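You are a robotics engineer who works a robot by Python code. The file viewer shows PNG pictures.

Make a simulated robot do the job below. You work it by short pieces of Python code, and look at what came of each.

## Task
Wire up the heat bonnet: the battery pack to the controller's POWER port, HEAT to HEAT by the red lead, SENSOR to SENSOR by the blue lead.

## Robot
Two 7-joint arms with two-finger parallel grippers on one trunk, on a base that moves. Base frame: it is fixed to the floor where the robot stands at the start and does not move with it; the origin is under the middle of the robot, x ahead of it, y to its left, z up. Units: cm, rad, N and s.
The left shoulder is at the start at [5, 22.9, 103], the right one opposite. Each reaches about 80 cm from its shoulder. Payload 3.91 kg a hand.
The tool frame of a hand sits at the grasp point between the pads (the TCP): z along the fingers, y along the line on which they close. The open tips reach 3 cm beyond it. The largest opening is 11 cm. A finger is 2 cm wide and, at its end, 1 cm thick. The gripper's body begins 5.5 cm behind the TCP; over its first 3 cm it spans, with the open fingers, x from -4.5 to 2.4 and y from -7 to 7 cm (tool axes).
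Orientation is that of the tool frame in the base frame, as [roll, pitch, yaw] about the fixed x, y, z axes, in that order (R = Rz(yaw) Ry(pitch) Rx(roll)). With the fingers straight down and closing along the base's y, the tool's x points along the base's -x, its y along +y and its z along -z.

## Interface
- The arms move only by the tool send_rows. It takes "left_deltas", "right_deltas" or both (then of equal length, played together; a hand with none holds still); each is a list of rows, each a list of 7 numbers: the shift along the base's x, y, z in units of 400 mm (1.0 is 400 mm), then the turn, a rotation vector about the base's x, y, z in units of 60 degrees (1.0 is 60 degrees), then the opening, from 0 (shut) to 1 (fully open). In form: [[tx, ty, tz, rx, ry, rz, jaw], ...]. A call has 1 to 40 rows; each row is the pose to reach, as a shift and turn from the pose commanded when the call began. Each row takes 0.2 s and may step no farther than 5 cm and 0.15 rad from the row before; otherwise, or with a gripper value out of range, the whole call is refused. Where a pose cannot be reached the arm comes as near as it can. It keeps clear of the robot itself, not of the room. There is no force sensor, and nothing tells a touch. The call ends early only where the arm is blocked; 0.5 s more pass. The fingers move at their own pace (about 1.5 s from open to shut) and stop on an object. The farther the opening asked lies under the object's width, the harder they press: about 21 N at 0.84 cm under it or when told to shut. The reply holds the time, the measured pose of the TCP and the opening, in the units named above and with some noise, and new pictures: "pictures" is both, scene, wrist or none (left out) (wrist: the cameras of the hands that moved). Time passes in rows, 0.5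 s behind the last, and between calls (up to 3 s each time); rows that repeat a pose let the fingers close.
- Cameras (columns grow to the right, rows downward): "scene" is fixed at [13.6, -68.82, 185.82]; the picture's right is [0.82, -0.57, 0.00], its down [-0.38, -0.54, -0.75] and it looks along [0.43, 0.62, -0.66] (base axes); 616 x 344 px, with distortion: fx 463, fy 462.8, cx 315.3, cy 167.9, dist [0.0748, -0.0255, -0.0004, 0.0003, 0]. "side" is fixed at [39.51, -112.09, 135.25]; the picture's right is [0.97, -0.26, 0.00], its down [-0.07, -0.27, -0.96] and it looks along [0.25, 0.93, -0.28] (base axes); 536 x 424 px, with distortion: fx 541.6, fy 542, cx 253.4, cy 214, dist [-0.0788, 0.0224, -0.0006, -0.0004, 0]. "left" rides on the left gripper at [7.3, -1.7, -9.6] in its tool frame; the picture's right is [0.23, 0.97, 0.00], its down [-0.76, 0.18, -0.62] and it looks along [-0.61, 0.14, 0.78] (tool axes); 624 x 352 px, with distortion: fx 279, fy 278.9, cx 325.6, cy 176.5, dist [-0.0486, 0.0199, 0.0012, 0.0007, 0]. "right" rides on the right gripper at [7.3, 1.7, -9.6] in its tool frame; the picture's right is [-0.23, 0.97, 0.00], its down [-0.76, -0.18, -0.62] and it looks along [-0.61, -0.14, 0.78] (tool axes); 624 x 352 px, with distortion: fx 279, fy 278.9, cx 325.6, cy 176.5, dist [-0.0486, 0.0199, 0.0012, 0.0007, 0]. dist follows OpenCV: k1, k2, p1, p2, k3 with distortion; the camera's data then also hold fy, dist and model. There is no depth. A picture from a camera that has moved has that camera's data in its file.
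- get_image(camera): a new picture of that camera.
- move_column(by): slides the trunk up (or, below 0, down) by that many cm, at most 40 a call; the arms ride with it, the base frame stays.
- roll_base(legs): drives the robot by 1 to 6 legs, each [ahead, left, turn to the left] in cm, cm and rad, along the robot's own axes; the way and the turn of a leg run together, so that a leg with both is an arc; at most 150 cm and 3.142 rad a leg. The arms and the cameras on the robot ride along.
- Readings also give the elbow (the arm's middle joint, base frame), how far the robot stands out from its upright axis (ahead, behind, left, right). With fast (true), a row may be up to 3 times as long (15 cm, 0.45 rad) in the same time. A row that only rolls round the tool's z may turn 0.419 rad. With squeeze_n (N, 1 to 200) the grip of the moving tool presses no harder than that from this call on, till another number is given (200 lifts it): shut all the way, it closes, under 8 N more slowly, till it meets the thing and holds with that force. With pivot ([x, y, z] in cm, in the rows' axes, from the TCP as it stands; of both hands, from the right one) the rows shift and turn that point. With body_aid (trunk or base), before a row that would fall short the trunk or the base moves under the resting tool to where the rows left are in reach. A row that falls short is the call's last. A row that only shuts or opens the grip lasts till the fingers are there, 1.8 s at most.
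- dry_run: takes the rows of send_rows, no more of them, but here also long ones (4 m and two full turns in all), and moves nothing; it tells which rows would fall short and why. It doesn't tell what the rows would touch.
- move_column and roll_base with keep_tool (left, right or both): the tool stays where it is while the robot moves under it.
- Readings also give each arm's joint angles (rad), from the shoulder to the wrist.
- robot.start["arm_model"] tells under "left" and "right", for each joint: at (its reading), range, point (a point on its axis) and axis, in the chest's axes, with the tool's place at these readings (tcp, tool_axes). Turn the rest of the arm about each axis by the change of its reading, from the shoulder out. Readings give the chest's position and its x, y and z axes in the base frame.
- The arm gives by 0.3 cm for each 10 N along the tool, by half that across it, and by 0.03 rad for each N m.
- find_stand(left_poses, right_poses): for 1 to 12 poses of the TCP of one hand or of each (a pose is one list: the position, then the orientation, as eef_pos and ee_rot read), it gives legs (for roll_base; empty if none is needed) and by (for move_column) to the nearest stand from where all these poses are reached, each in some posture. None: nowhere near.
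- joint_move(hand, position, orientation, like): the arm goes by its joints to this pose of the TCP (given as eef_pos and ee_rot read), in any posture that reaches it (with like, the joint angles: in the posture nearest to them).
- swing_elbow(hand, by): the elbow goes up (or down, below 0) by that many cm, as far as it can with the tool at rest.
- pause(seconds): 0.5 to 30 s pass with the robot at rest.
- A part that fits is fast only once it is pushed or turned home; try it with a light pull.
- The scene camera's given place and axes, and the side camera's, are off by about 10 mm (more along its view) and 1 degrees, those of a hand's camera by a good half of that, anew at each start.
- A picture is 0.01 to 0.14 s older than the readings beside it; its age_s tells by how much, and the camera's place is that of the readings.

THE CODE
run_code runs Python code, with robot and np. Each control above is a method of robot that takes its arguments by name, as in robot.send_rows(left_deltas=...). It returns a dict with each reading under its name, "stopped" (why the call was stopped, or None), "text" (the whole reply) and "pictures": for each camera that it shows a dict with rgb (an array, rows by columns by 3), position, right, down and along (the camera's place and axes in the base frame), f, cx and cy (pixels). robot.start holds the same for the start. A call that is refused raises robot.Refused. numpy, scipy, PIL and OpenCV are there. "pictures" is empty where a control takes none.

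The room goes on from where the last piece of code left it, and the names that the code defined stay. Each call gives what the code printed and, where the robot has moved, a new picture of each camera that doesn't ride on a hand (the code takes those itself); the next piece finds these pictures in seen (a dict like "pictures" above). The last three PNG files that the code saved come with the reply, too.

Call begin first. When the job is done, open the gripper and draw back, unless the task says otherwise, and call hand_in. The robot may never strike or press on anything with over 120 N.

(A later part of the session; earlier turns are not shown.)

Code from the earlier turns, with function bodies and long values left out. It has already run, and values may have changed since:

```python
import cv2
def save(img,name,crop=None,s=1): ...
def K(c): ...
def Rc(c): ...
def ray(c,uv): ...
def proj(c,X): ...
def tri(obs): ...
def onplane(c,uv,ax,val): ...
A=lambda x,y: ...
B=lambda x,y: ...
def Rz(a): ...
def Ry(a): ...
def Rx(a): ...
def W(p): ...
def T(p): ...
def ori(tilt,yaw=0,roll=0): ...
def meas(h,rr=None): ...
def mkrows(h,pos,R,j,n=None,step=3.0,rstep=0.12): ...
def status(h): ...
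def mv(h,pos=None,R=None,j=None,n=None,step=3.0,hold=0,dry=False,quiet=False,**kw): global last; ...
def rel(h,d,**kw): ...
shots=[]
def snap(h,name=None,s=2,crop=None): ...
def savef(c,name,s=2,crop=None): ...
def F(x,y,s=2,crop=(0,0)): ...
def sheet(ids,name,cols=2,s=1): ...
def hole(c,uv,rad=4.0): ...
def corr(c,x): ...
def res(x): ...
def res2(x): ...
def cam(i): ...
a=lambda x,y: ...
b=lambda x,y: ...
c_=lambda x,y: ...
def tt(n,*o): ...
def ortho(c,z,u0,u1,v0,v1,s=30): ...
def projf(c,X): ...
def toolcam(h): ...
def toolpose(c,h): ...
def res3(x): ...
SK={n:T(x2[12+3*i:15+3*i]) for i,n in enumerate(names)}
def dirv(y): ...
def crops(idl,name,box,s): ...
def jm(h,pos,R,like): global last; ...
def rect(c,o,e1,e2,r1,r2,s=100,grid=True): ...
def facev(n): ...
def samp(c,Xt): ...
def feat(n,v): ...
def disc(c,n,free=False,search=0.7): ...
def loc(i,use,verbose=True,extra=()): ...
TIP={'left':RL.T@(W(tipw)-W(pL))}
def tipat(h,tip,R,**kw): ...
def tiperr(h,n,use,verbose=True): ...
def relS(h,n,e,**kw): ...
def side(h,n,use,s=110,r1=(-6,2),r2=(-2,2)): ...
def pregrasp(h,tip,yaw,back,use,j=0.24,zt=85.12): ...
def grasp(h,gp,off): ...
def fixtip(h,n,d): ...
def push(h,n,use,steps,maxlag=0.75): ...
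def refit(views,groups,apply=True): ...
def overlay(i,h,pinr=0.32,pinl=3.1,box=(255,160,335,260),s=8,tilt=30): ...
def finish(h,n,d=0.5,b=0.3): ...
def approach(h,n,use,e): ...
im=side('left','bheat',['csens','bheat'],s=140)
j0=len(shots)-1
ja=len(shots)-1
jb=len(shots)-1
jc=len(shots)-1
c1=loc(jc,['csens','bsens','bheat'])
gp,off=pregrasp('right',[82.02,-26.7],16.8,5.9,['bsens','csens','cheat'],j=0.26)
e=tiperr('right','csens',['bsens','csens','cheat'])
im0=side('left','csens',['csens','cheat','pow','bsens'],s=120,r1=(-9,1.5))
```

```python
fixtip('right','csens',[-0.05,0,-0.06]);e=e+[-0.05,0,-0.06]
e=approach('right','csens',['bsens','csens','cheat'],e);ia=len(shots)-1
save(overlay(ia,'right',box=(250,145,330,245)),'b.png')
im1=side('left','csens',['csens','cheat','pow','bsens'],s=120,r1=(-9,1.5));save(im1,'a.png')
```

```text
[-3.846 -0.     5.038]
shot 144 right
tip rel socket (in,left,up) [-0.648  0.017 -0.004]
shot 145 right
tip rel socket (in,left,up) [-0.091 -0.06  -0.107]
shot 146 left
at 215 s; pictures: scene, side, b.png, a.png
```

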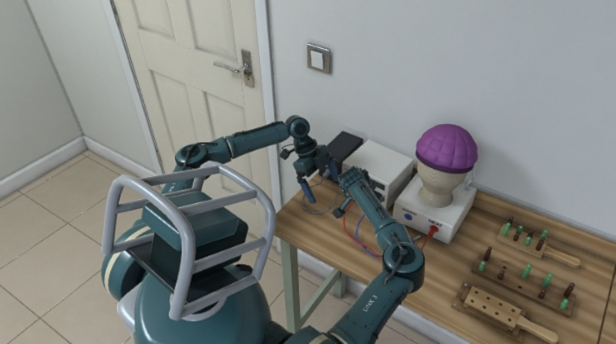

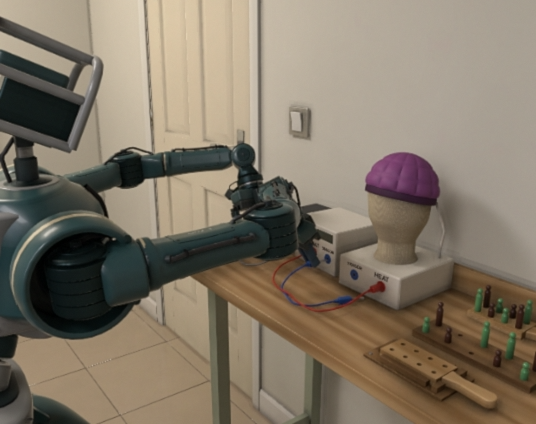

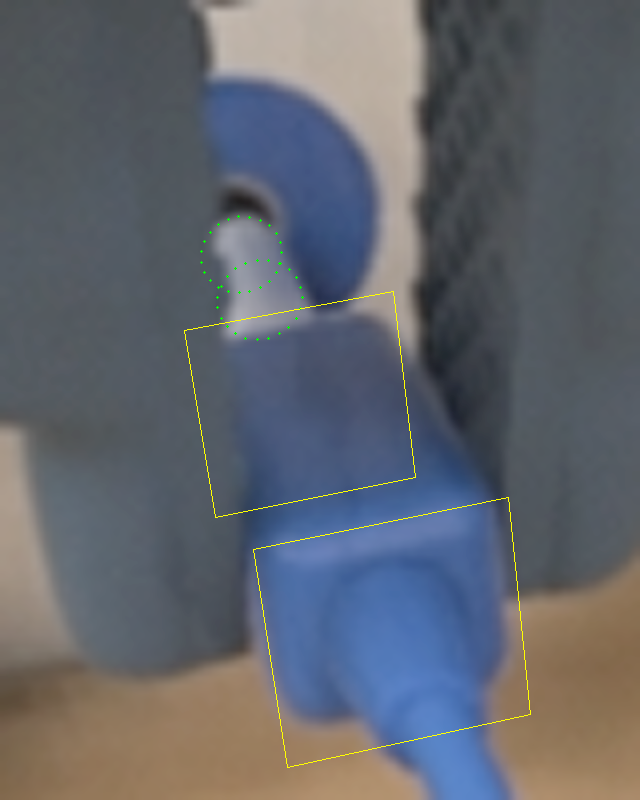

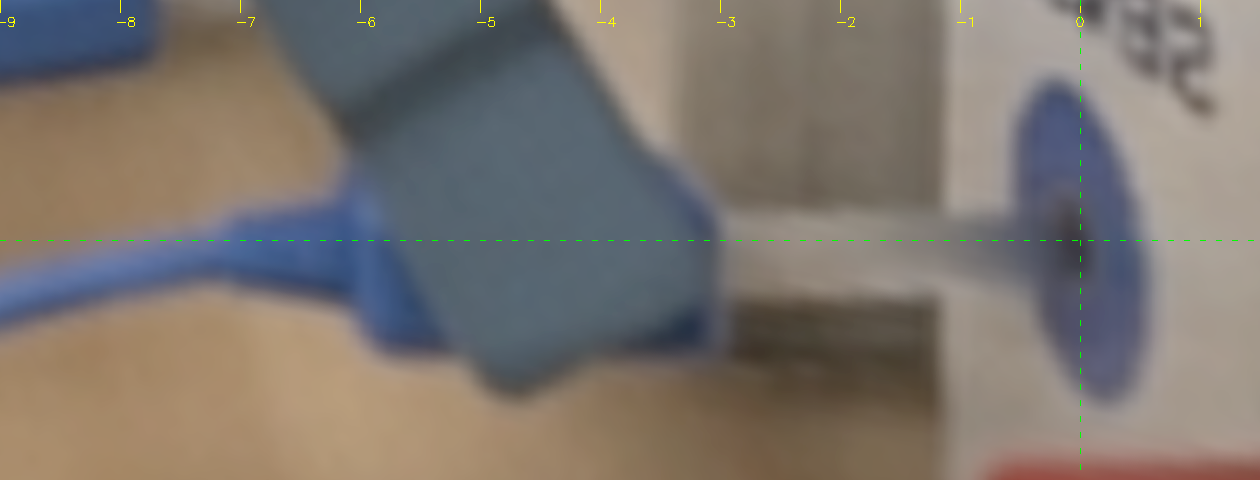

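```python
U=['bsens','csens','cheat']
for k in range(3):
    relS('right','csens',[0,-e[1]*.7,-e[2]*.9],hold=2,quiet=True)
    e=tiperr('right','csens',U,False)
    if np.hypot(e[1],e[2])<0.06: break
save(overlay(len(shots)-1,'right',box=(250,145,330,245)),'b.png')
if np.hypot(e[1],e[2])<0.08:
    e=push('right','csens',['bsens','cheat'],[[0.3,-e[1]*.5,-e[2]*.5],0.5,0.6,0.6,0.5,0.4,0.3],0.5)
im1=side('left','csens',['csens','cheat','pow','bsens'],s=120,r1=(-9,1.5));save(im1,'a.png')
```

```text
shot 147 right
tip rel socket (in,left,up) [-0.145  0.017 -0.003]
shot 148 right
tip rel socket (in,left,up) [ 0.142  0.082 -0.004]
   lag 0.04 rot [0.036 0.025 0.133]
shot 149 right
tip rel socket (in,left,up) [0.668 0.04  0.04 ]
   lag 0.01 rot [ 0.019 -0.073  0.138]
shot 150 right
tip rel socket (in,left,up) [1.177 0.019 0.052]
   lag 0.08 rot [-0.015  0.479  0.083]
shot 151 right
tip rel socket (in,left,up) [1.736 0.016 0.046]
   lag 0.13 rot [-0.056  0.182  0.027]
shot 152 right
tip rel socket (in,left,up) [2.121 0.021 0.044]
   lag 0.25 rot [-0.07   0.252 -0.015]
shot 153 right
tip rel socket (in,left,up) [2.489 0.021 0.039]
   lag 0.27 rot [-0.091  0.326 -0.016]
shot 154 right
tip rel socket (in,left,up) [2.768 0.021 0.044]
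   lag 0.29 rot [-0.054  0.461  0.196]
shot 155 left
at 224 s; pictures: scene, side, b.png, a.png
```

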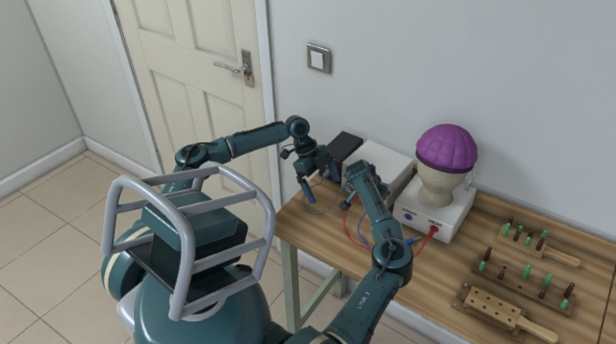

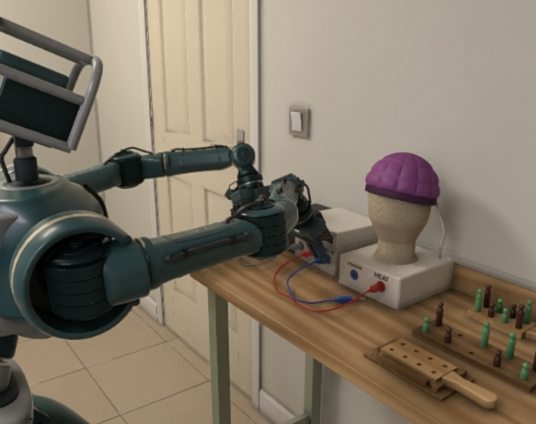

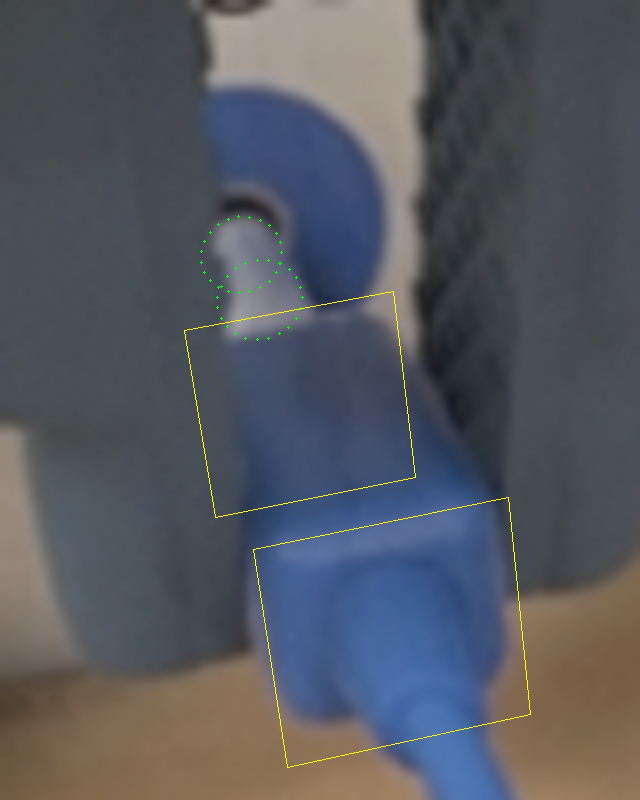

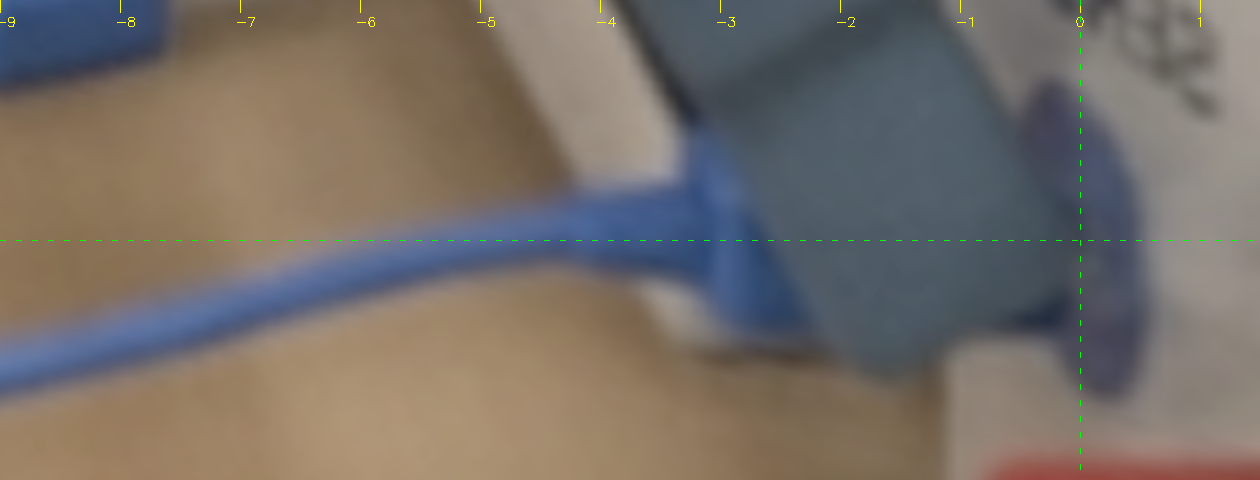

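```python
e=push('right','csens',['bsens','cheat'],[0.25,0.15,0.15],0.55)
im1=side('left','csens',['csens','cheat','pow','bsens'],s=120,r1=(-9,1.5));save(im1,'a.png')
```

```text
shot 156 right
tip rel socket (in,left,up) [2.989 0.024 0.038]
   lag 0.33 rot [-0.158  0.227 -0.037]
shot 157 right
tip rel socket (in,left,up) [2.986 0.025 0.029]
   lag 0.47 rot [-0.146  0.515  0.029]
shot 158 right
tip rel socket (in,left,up) [3.008 0.038 0.037]
   lag 0.58 rot [-0.228  0.829  0.222]
shot 159 left
at 227 s; pictures: scene, side, a.png
```

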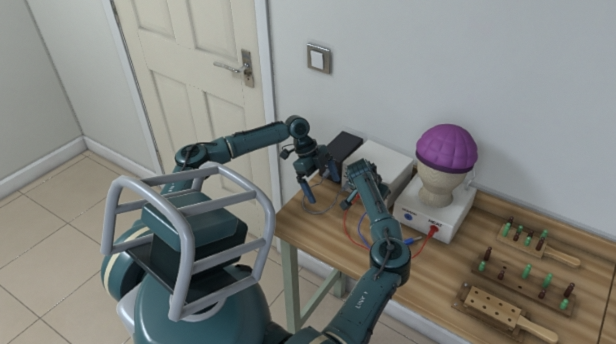

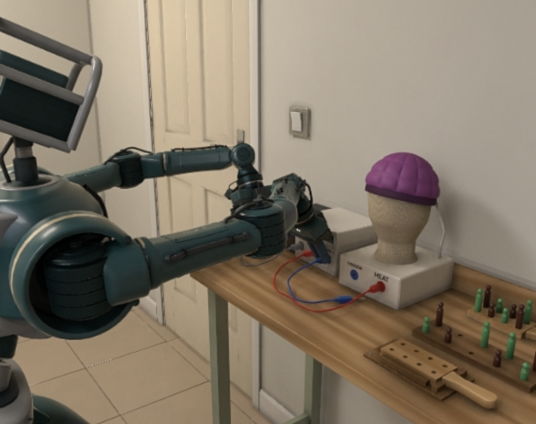

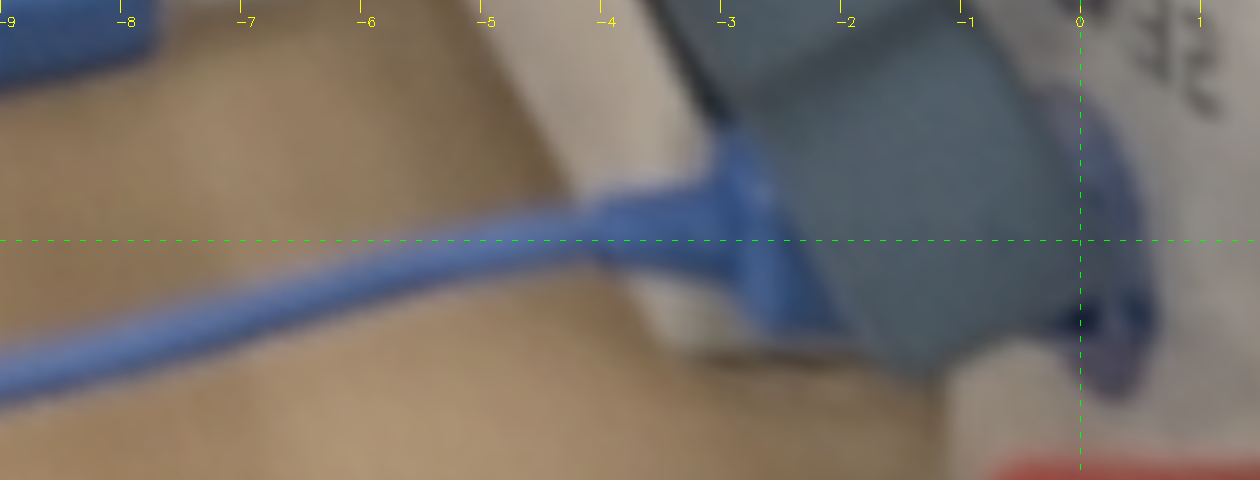

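```python
e=push('right','csens',['bsens','cheat'],[-0.5,-0.2,-0.1],1)
finish('right','csens',0.55,0.35)
im=side('left','csens',['csens','cheat','pow','bsens'],s=140);save(im,'a.png');j0=len(shots)-1
mv('right',[74,-38,93],ori(8,5),j=1,hold=4,quiet=True);snap('right');jc=len(shots)-1
mv('left',[74.5,-14,94],ori(25,-80),hold=2,quiet=True);snap('left');ja=len(shots)-1
sheet([ja,jc],'b.png')
c1=loc(jc,['bsens','bheat']);c2=loc(ja,['bsens','bheat'])
save(np.hstack([ortho(c1,82.72,70,86,-48,-32,45),ortho(c2,82.72,70,86,-48,-32,45)]),'c.png')
```

```text
shot 160 right
tip rel socket (in,left,up) [3.022 0.034 0.043]
   lag 0.09 rot [-0.085  0.261 -0.029]
shot 161 right
tip rel socket (in,left,up) [3.019 0.031 0.05 ]
   lag -0.09 rot [ 0.025 -0.12  -0.079]
shot 162 right
tip rel socket (in,left,up) [3.019 0.031 0.052]
   lag -0.18 rot [ 0.035 -0.145 -0.076]
right T [ 75.097 -23.956  94.58 ] err [ 0.324 -0.062  0.122] rerr(deg) [ 0.176 -0.112  0.028] w 2.99 q [1.759, 0.168, -1.618, 1.321, 1.265, -1.395, 1.201] elb [ 51.256 -50.428 109.43 ]
shot 163 left
shot 164 right
shot 165 left
loc 164 [('bsens', 72, 0.003), ('bheat', 47, 0.002)] corr [-0.028  0.016  0.047 -0.    -0.001  0.   ] res [-0.08  0.01  0.07 -0.01] 
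  tcp [ 73.709 -38.391  93.117] -cmd [-0.291 -0.391  0.117] rot [ 0.07  -0.03  -0.079]
loc 165 [('bsens', 54, 0.008), ('bheat', 53, 0.008)] corr [ 0.042  0.004  0.007 -0.     0.003 -0.001] res [-0.1  -0.01  0.16  0.01] 
  tcp [ 74.671 -13.92   94.12 ] -cmd [0.171 0.08  0.12 ] rot [-0.006  0.208  0.15 ]
at 238 s; pictures: scene, side, a.png, b.png, c.png
```

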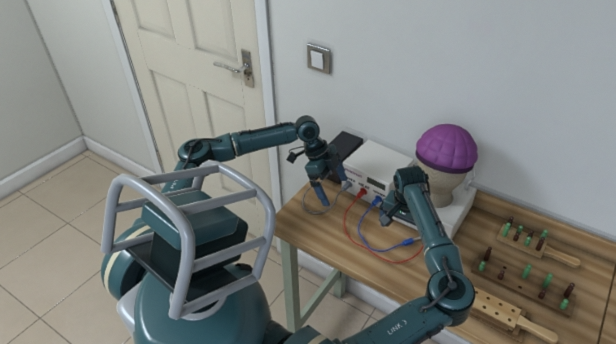

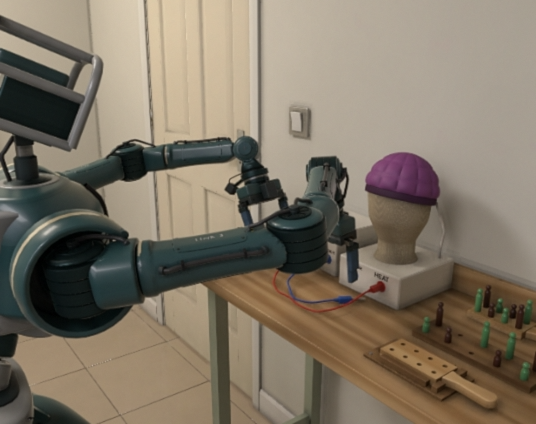

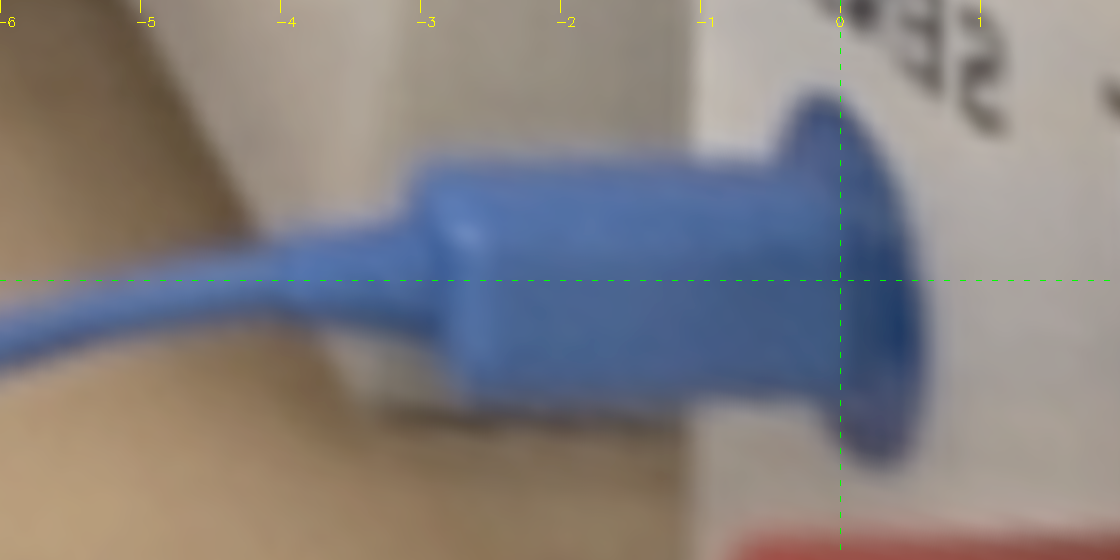

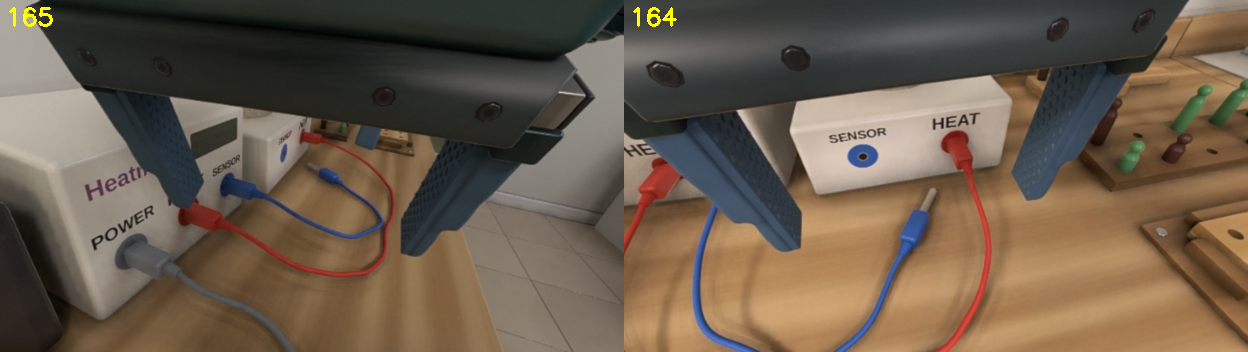

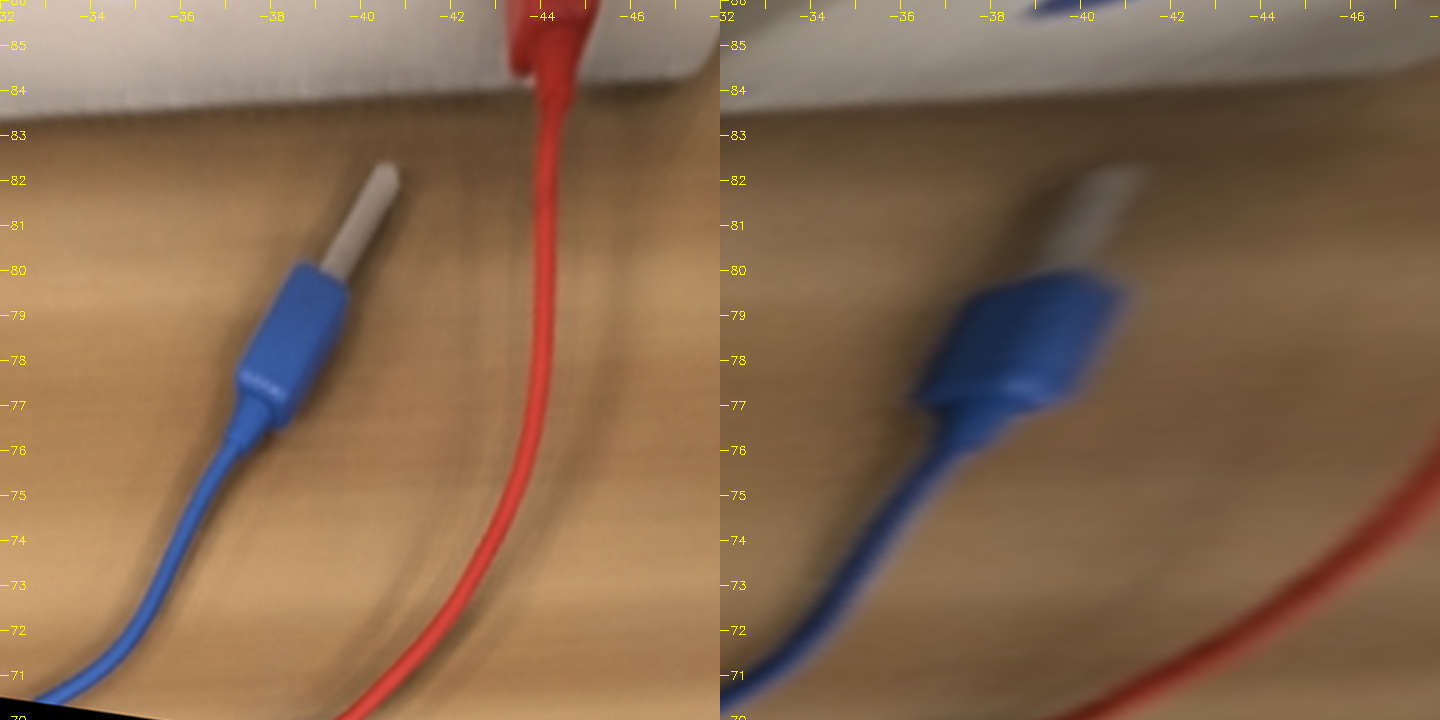

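```python
gp,off=pregrasp('right',[82.35,-40.7],-28.9,5.9,['bsens','bheat'],j=0.24)
print(gp,off)
```

```text
shot 166 right
loc 166 [('bsens', 72, 0.004), ('bheat', 20, 0.006)] corr [ 0.043 -0.001  0.039 -0.002  0.001 -0.003] res [-0.07 -0.11  0.12  0.15] 
  tcp [ 77.163 -37.787  86.856] -cmd [-0.022  0.062 -0.064] rot [ 0.123 -0.263  0.198]
[ 77.185 -37.849  85.12 ] [-0.022  0.062 -0.064]
at 241 s; pictures: scene, side, a.png
```

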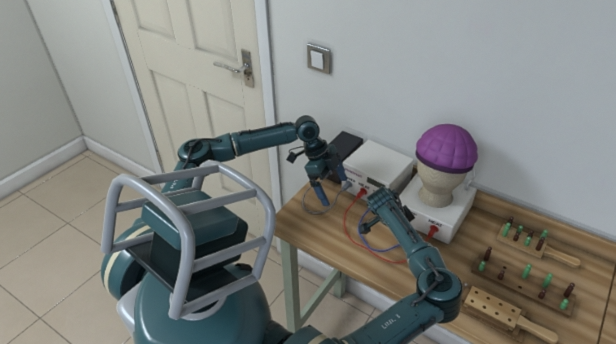

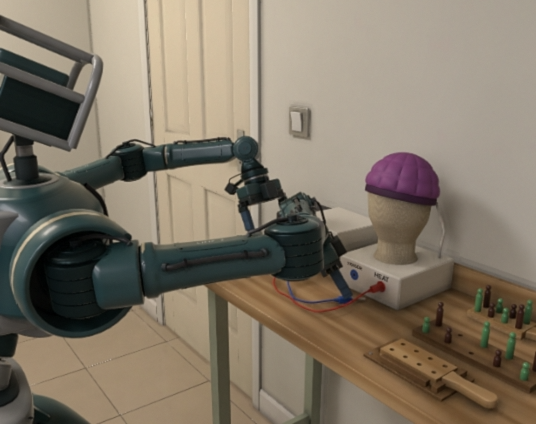

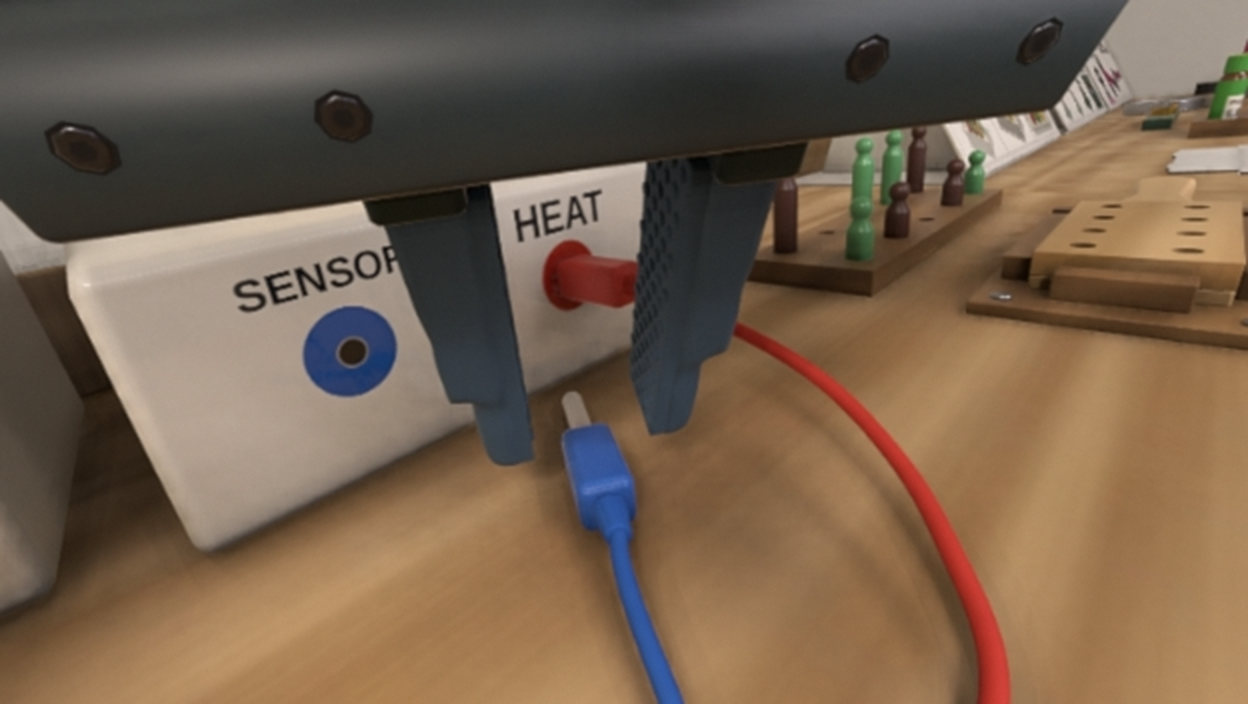

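```python
grasp('right',gp,off)
TIP['right']=ori(30,0).T@W([5.9,0,-2.38])
tipat('right',SK['bsens']-dirv(3.3)*2.5,ori(30.2,3.3),step=1,hold=1)
mv('left',[74.8,-20.8,91.3],ori(29,-90),hold=1)
U=['bsens','csens','bheat']
e=tiperr('right','bsens',U)
relS('right','bsens',[-1.2-e[0],-e[1],-e[2]],step=0.5,hold=2)
e=tiperr('right','bsens',U);ia=len(shots)-1;save(overlay(ia,'right',box=(250,145,330,245)),'b.png')
im0=side('left','bsens',['csens','bsens','bheat'],s=120,r1=(-9,1.5));
save(np.vstack([im0[:,:1248],cv2.resize(np.ascontiguousarray(shots[-1]['rgb'][::-1,::-1]),None,fx=2,fy=2)]),'c.png')
```

```text
right T [ 77.291 -37.94   85.23 ] err [ 0.084 -0.03   0.065] rerr(deg) [ 0.046 -0.183  0.006] w 2.7 q [1.602, 0.379, -1.714, 1.358, 1.096, -1.415, 1.555] elb [ 50.62  -56.916 105.32 ]
shot 167 right
right T [ 77.284 -37.928  85.24 ] err [ 0.078 -0.017  0.075] rerr(deg) [ 0.046 -0.183  0.006] w 1.3 q [1.602, 0.377, -1.714, 1.358, 1.096, -1.415, 1.555] elb [ 50.62  -56.916 105.32 ]
shot 168 right
right T [ 77.237 -37.809  88.48 ] err [0.03  0.102 0.015] rerr(deg) [ 0.074 -0.132  0.006] w 1.3 q [1.681, 0.386, -1.714, 1.372, 1.162, -1.454, 1.532] elb [ 50.36 -57.15 106.91]
shot 169 right
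right T [ 75.361 -35.53   88.33 ] err [-0.124 -0.11  -0.061] rerr(deg) [-0.02  -0.168 -0.017] w 1.31 q [1.669, 0.513, -1.688, 1.557, 1.196, -1.223, 1.075] elb [ 48.946 -60.608 106.74 ]
left T [ 74.901 -20.905  91.15 ] err [ 0.101 -0.105 -0.15 ] rerr(deg) [ 0.123 -0.08   0.113] w 11.01 q [1.611, 0.321, -1.513, 1.038, 1.955, -1.321, -0.887] elb [ 51.081   6.234 105.42 ]
shot 170 right
loc 170 [('bsens', 23, 0.003), ('csens', 37, 0.003), ('bheat', 36, 0.002)] corr [-0.054 -0.025 -0.026  0.001  0.003 -0.002] res [-0.61  0.27  0.16 -0.16  0.21 -0.1 ] 
  tcp [ 75.423 -35.441  88.474] -cmd [-0.062 -0.021  0.083] rot [ 0.023 -0.174  0.037]
tip rel socket (in,left,up) [-2.556 -0.009  0.101]
right T [ 76.923 -35.349  88.25 ] err [ 0.084 -0.018 -0.04 ] rerr(deg) [-0.02  -0.168 -0.132] w 1.3 q [1.658, 0.485, -1.682, 1.487, 1.203, -1.21, 1.037] elb [ 49.17  -59.704 106.31 ]
shot 171 right
loc 171 [('bsens', 24, 0.004), ('csens', 38, 0.004), ('bheat', 35, 0.002)] corr [-0.092 -0.05   0.051  0.002  0.002 -0.002] res [-0.58  0.23  0.11 -0.13  0.25 -0.11] 
  tcp [ 76.784 -35.384  88.337] -cmd [-0.055 -0.053  0.047] rot [ 0.019 -0.064  0.132]
tip rel socket (in,left,up) [-1.199 -0.023 -0.047]
shot 172 left
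at 249 s; pictures: scene, side, a.png, b.png, c.png
```

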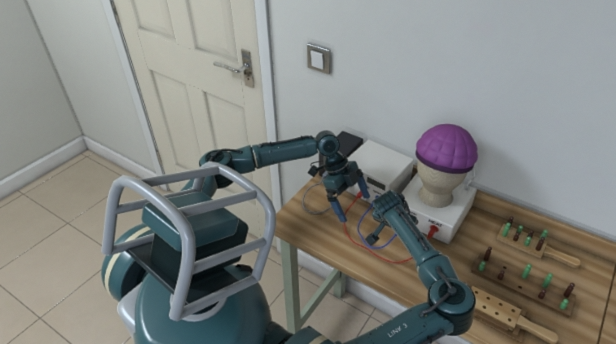

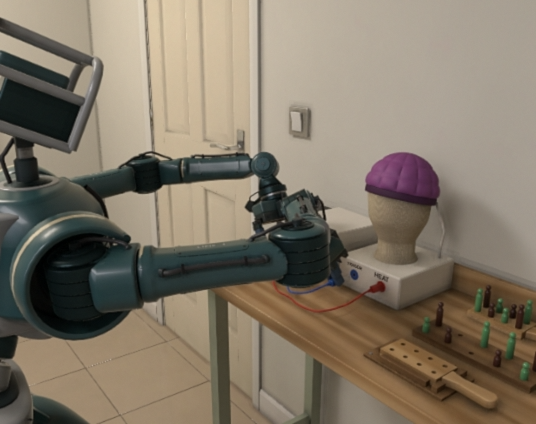

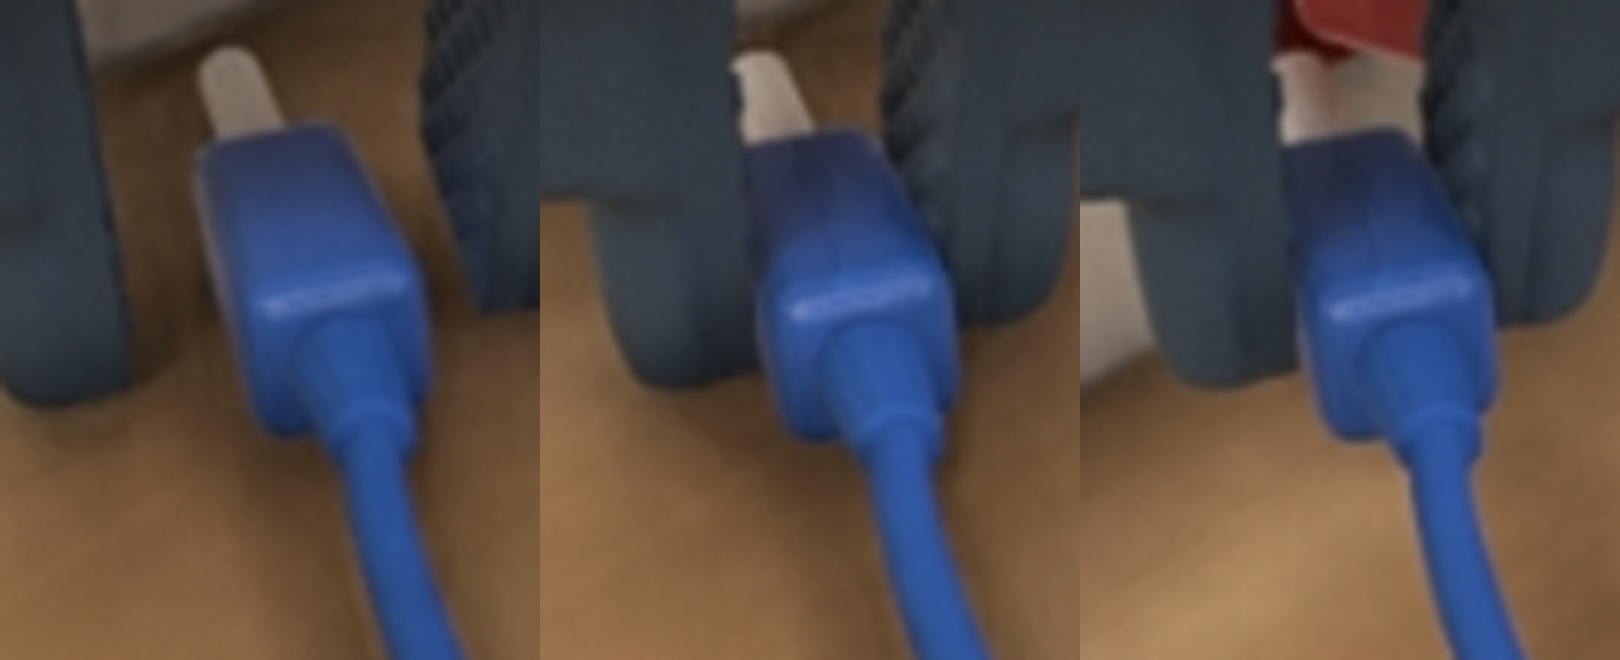

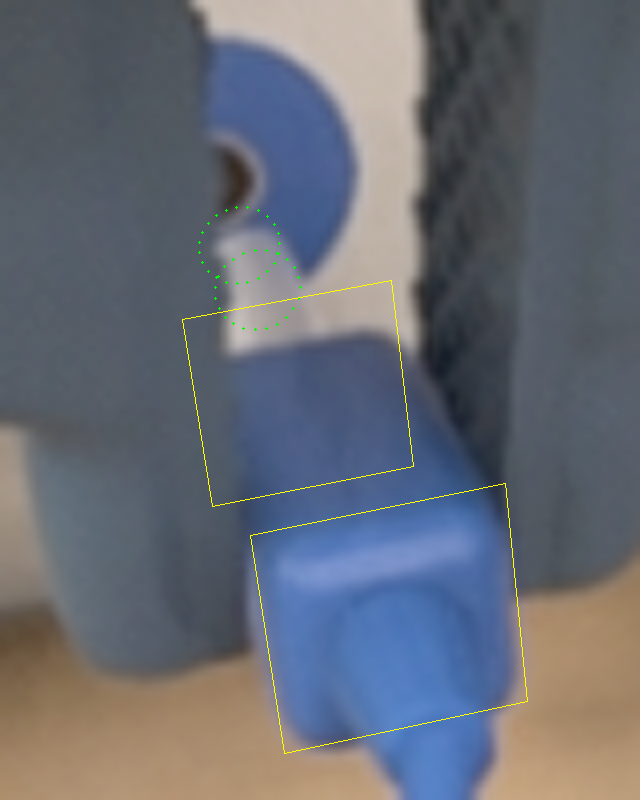

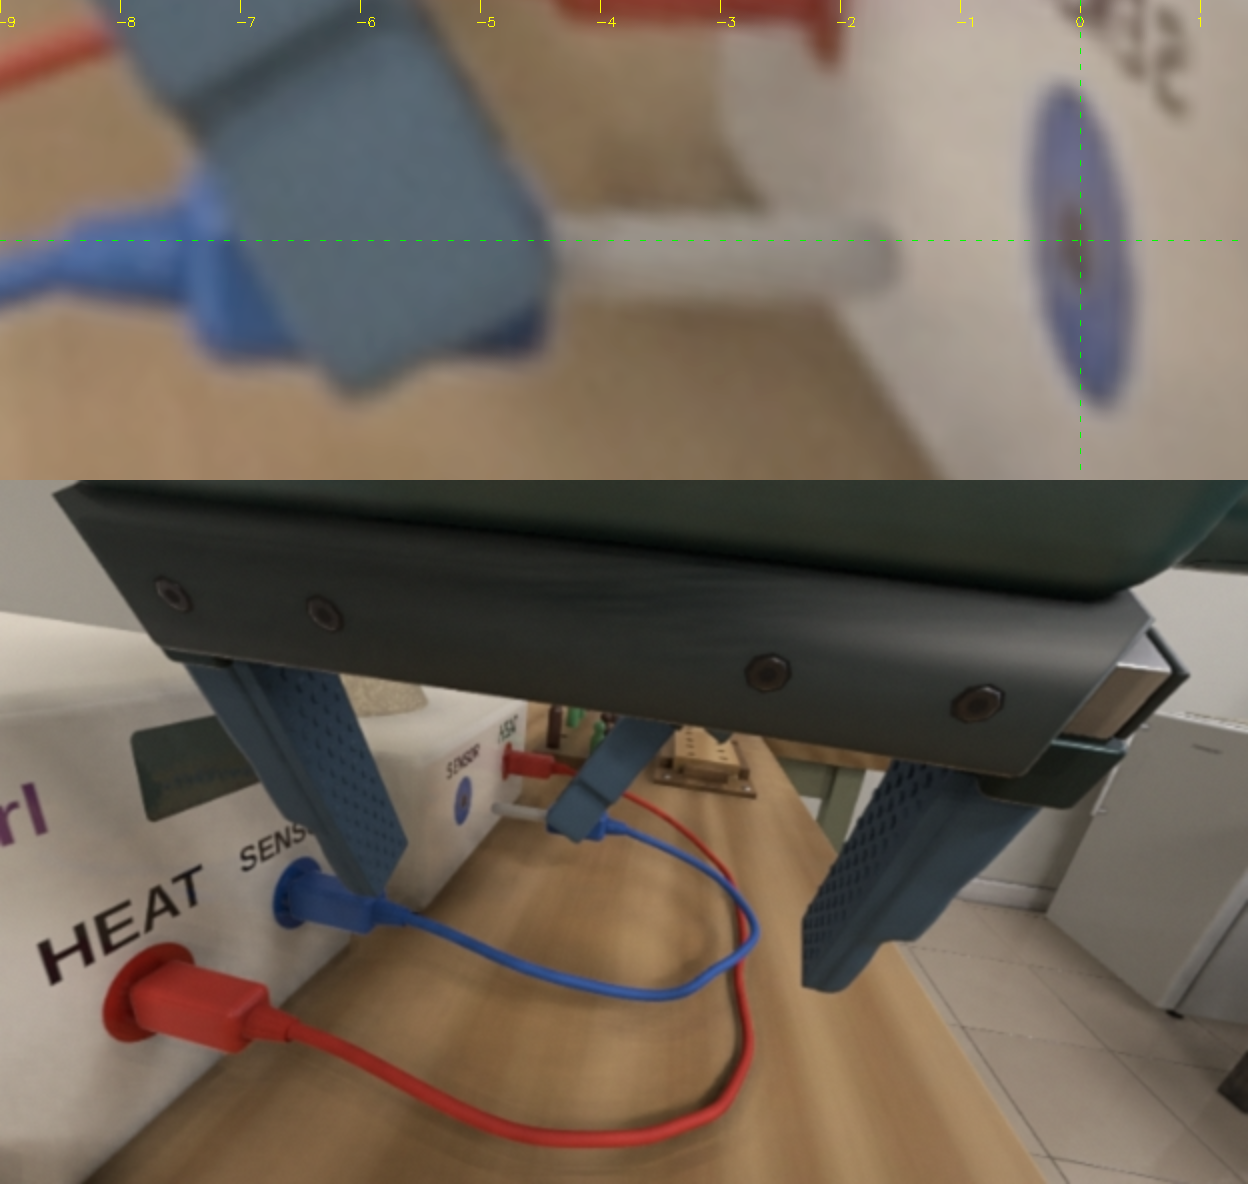

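```python
fixtip('right','bsens',[-0.27,0,-0.08]);U=['bsens','bheat']
e=tiperr('right','bsens',U)
e=approach('right','bsens',U,e)
for k in range(3):
    if np.hypot(e[1],e[2])<0.06: break
    relS('right','bsens',[0,-e[1]*.7,-e[2]*.9],hold=2,quiet=True)
    e=tiperr('right','bsens',U,False)
save(overlay(len(shots)-1,'right',box=(250,145,330,245)),'b.png')
im1=side('left','bsens',['csens','bsens','bheat'],s=120,r1=(-9,1.5));save(im1,'a.png')
```

```text
[-3.646 -0.     4.944]
shot 173 right
loc 173 [('bsens', 24, 0.006), ('bheat', 35, 0.002)] corr [-0.068 -0.044  0.191  0.001 -0.     0.   ] res [-0.15  0.03  0.13 -0.05] 
  tcp [ 76.919 -35.405  88.298] -cmd [ 0.08  -0.074  0.008] rot [ 0.068 -0.088 -0.049]
tip rel socket (in,left,up) [-1.335 -0.068 -0.164]
shot 174 right
tip rel socket (in,left,up) [-0.605  0.067 -0.082]
shot 175 right
tip rel socket (in,left,up) [-0.263 -0.018  0.078]
shot 176 right
tip rel socket (in,left,up) [-0.16  -0.09  -0.082]
shot 177 right
tip rel socket (in,left,up) [-0.266 -0.007  0.046]
shot 178 left
at 252 s; pictures: scene, side, b.png, a.png
```

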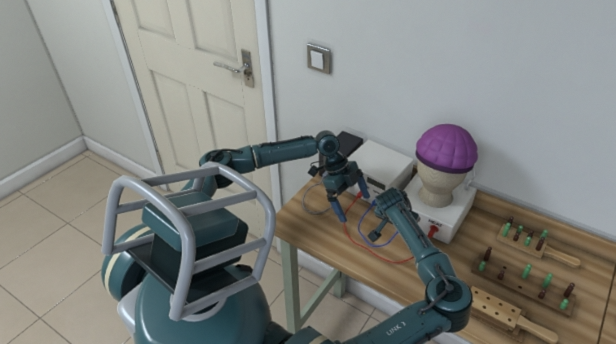

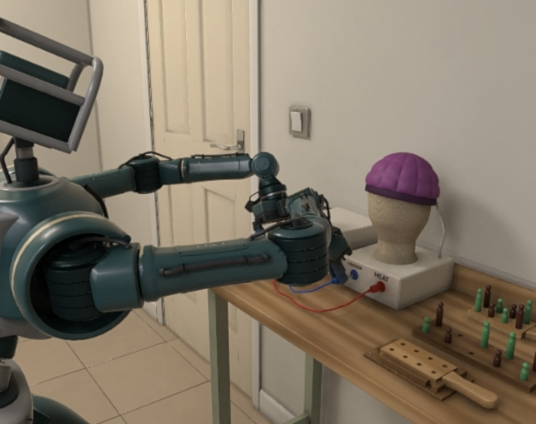

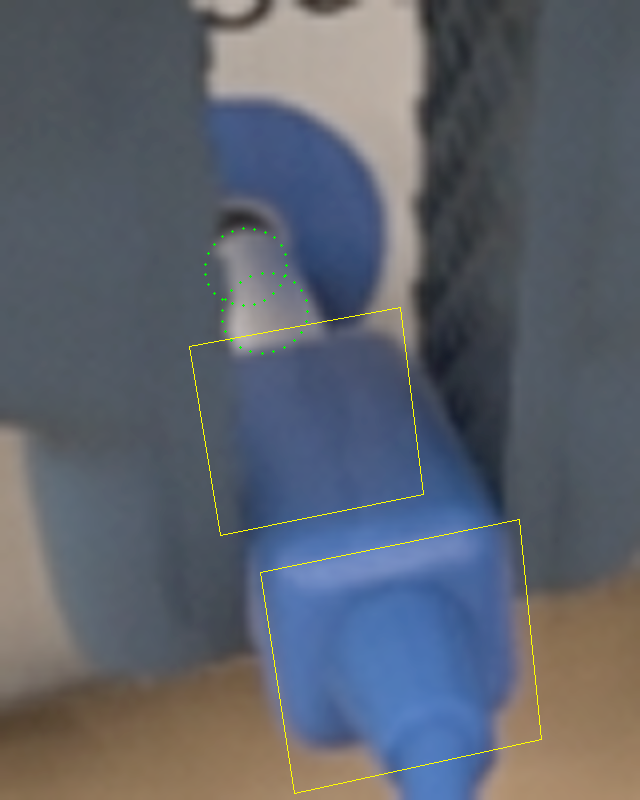

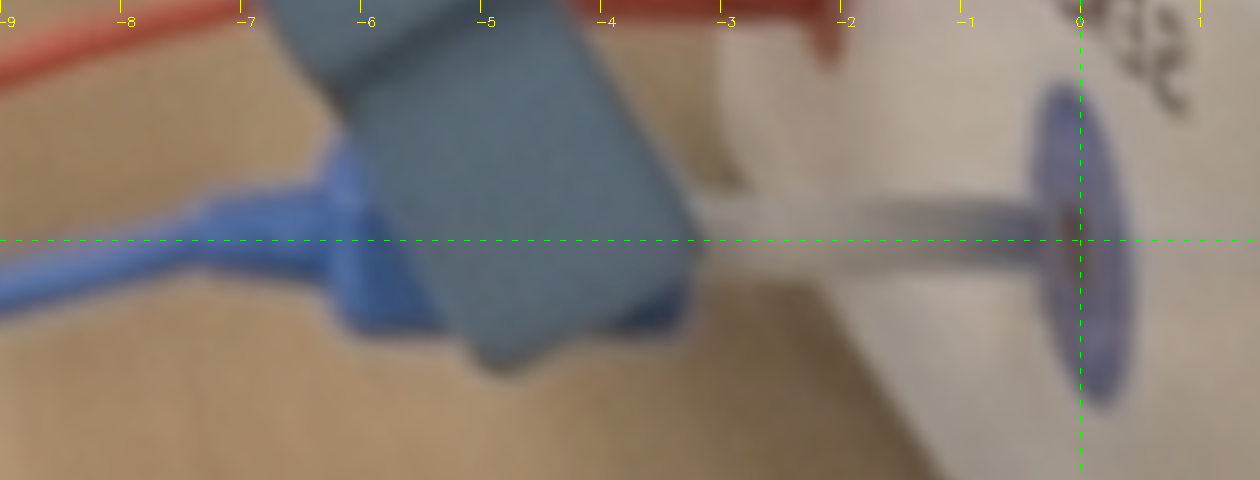

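```python
e=push('right','bsens',['bsens','bheat'],[[0.2,0,-0.05]],0.5)
e=push('right','bsens',['bheat','csens'],[0.4,0.5,0.6,0.6,0.5,0.4,0.3],0.5)
im1=side('left','bsens',['csens','bsens','bheat'],s=120,r1=(-9,1.5));save(im1,'a.png')
```

```text
shot 179 right
tip rel socket (in,left,up) [-0.051  0.068 -0.015]
   lag -0.02 rot [ 0.117 -0.148 -0.118]
shot 180 right
tip rel socket (in,left,up) [0.325 0.131 0.015]
   lag 0.01 rot [-0.126 -0.117 -0.288]
shot 181 right
tip rel socket (in,left,up) [0.645 0.126 0.03 ]
   lag 0.18 rot [-0.244 -0.044 -0.412]
shot 182 right
tip rel socket (in,left,up) [1.186 0.103 0.025]
   lag 0.24 rot [-0.229  0.    -0.391]
shot 183 right
tip rel socket (in,left,up) [1.727 0.09  0.023]
   lag 0.3 rot [-0.078 -0.072 -0.118]
shot 184 right
tip rel socket (in,left,up) [2.157 0.094 0.025]
   lag 0.37 rot [-0.143  0.055 -0.218]
shot 185 right
tip rel socket (in,left,up) [2.473 0.084 0.016]
   lag 0.44 rot [-0.186  0.271 -0.238]
shot 186 right
tip rel socket (in,left,up) [2.894 0.084 0.019]
   lag 0.31 rot [-0.212  0.396 -0.243]
shot 187 left
at 263 s; pictures: scene, side, a.png
```

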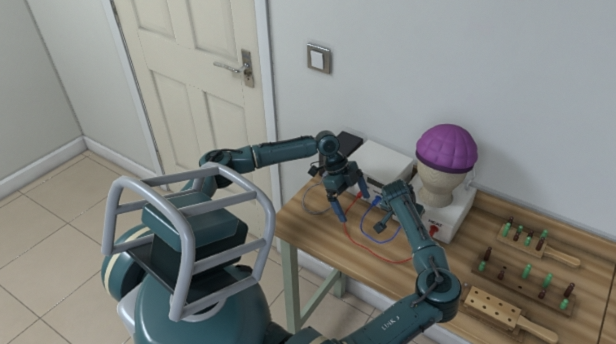

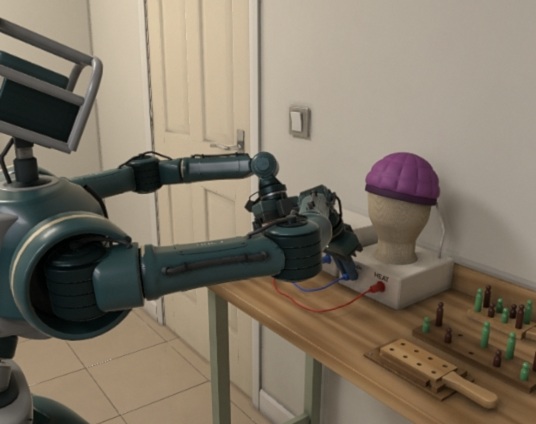

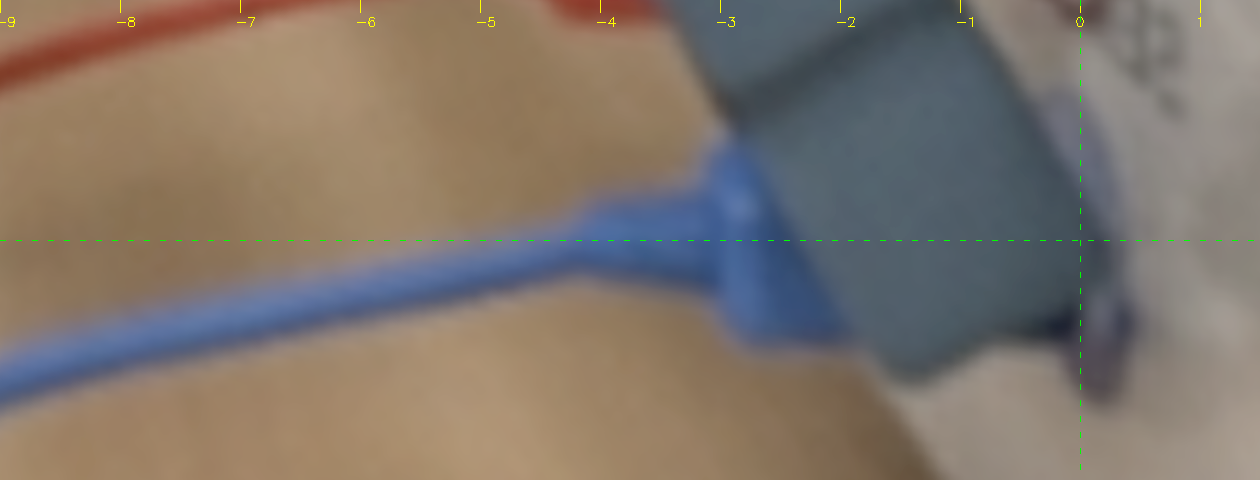

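```python
e=push('right','bsens',['bheat','csens'],[0.15,0.15,0.1],0.6)
im1=side('left','bsens',['csens','bsens','bheat'],s=120,r1=(-9,1.5))
e=push('right','bsens',['bheat','csens'],[-0.5,-0.2,-0.1],1)
im2=side('left','bsens',['csens','bsens','bheat'],s=120,r1=(-9,1.5));save(np.vstack([im1,im2]),'a.png')
```

```text
shot 188 right
tip rel socket (in,left,up) [2.984 0.078 0.021]
   lag 0.38 rot [-0.254  0.218 -0.321]
shot 189 right
tip rel socket (in,left,up) [2.987 0.081 0.019]
   lag 0.53 rot [-0.274  0.301 -0.225]
shot 190 right
tip rel socket (in,left,up) [2.986 0.081 0.019]
   lag 0.63 rot [-0.262  0.311 -0.225]
shot 191 left
shot 192 right
tip rel socket (in,left,up) [2.988 0.078 0.032]
   lag 0.14 rot [-0.183 -0.15  -0.31 ]
shot 193 right
tip rel socket (in,left,up) [2.985 0.08  0.031]
   lag -0.05 rot [-0.112 -0.257 -0.23 ]
shot 194 right
tip rel socket (in,left,up) [2.98  0.082 0.037]
   lag -0.14 rot [-0.096 -0.383 -0.187]
shot 195 left
at 269 s; pictures: scene, side, a.png
```

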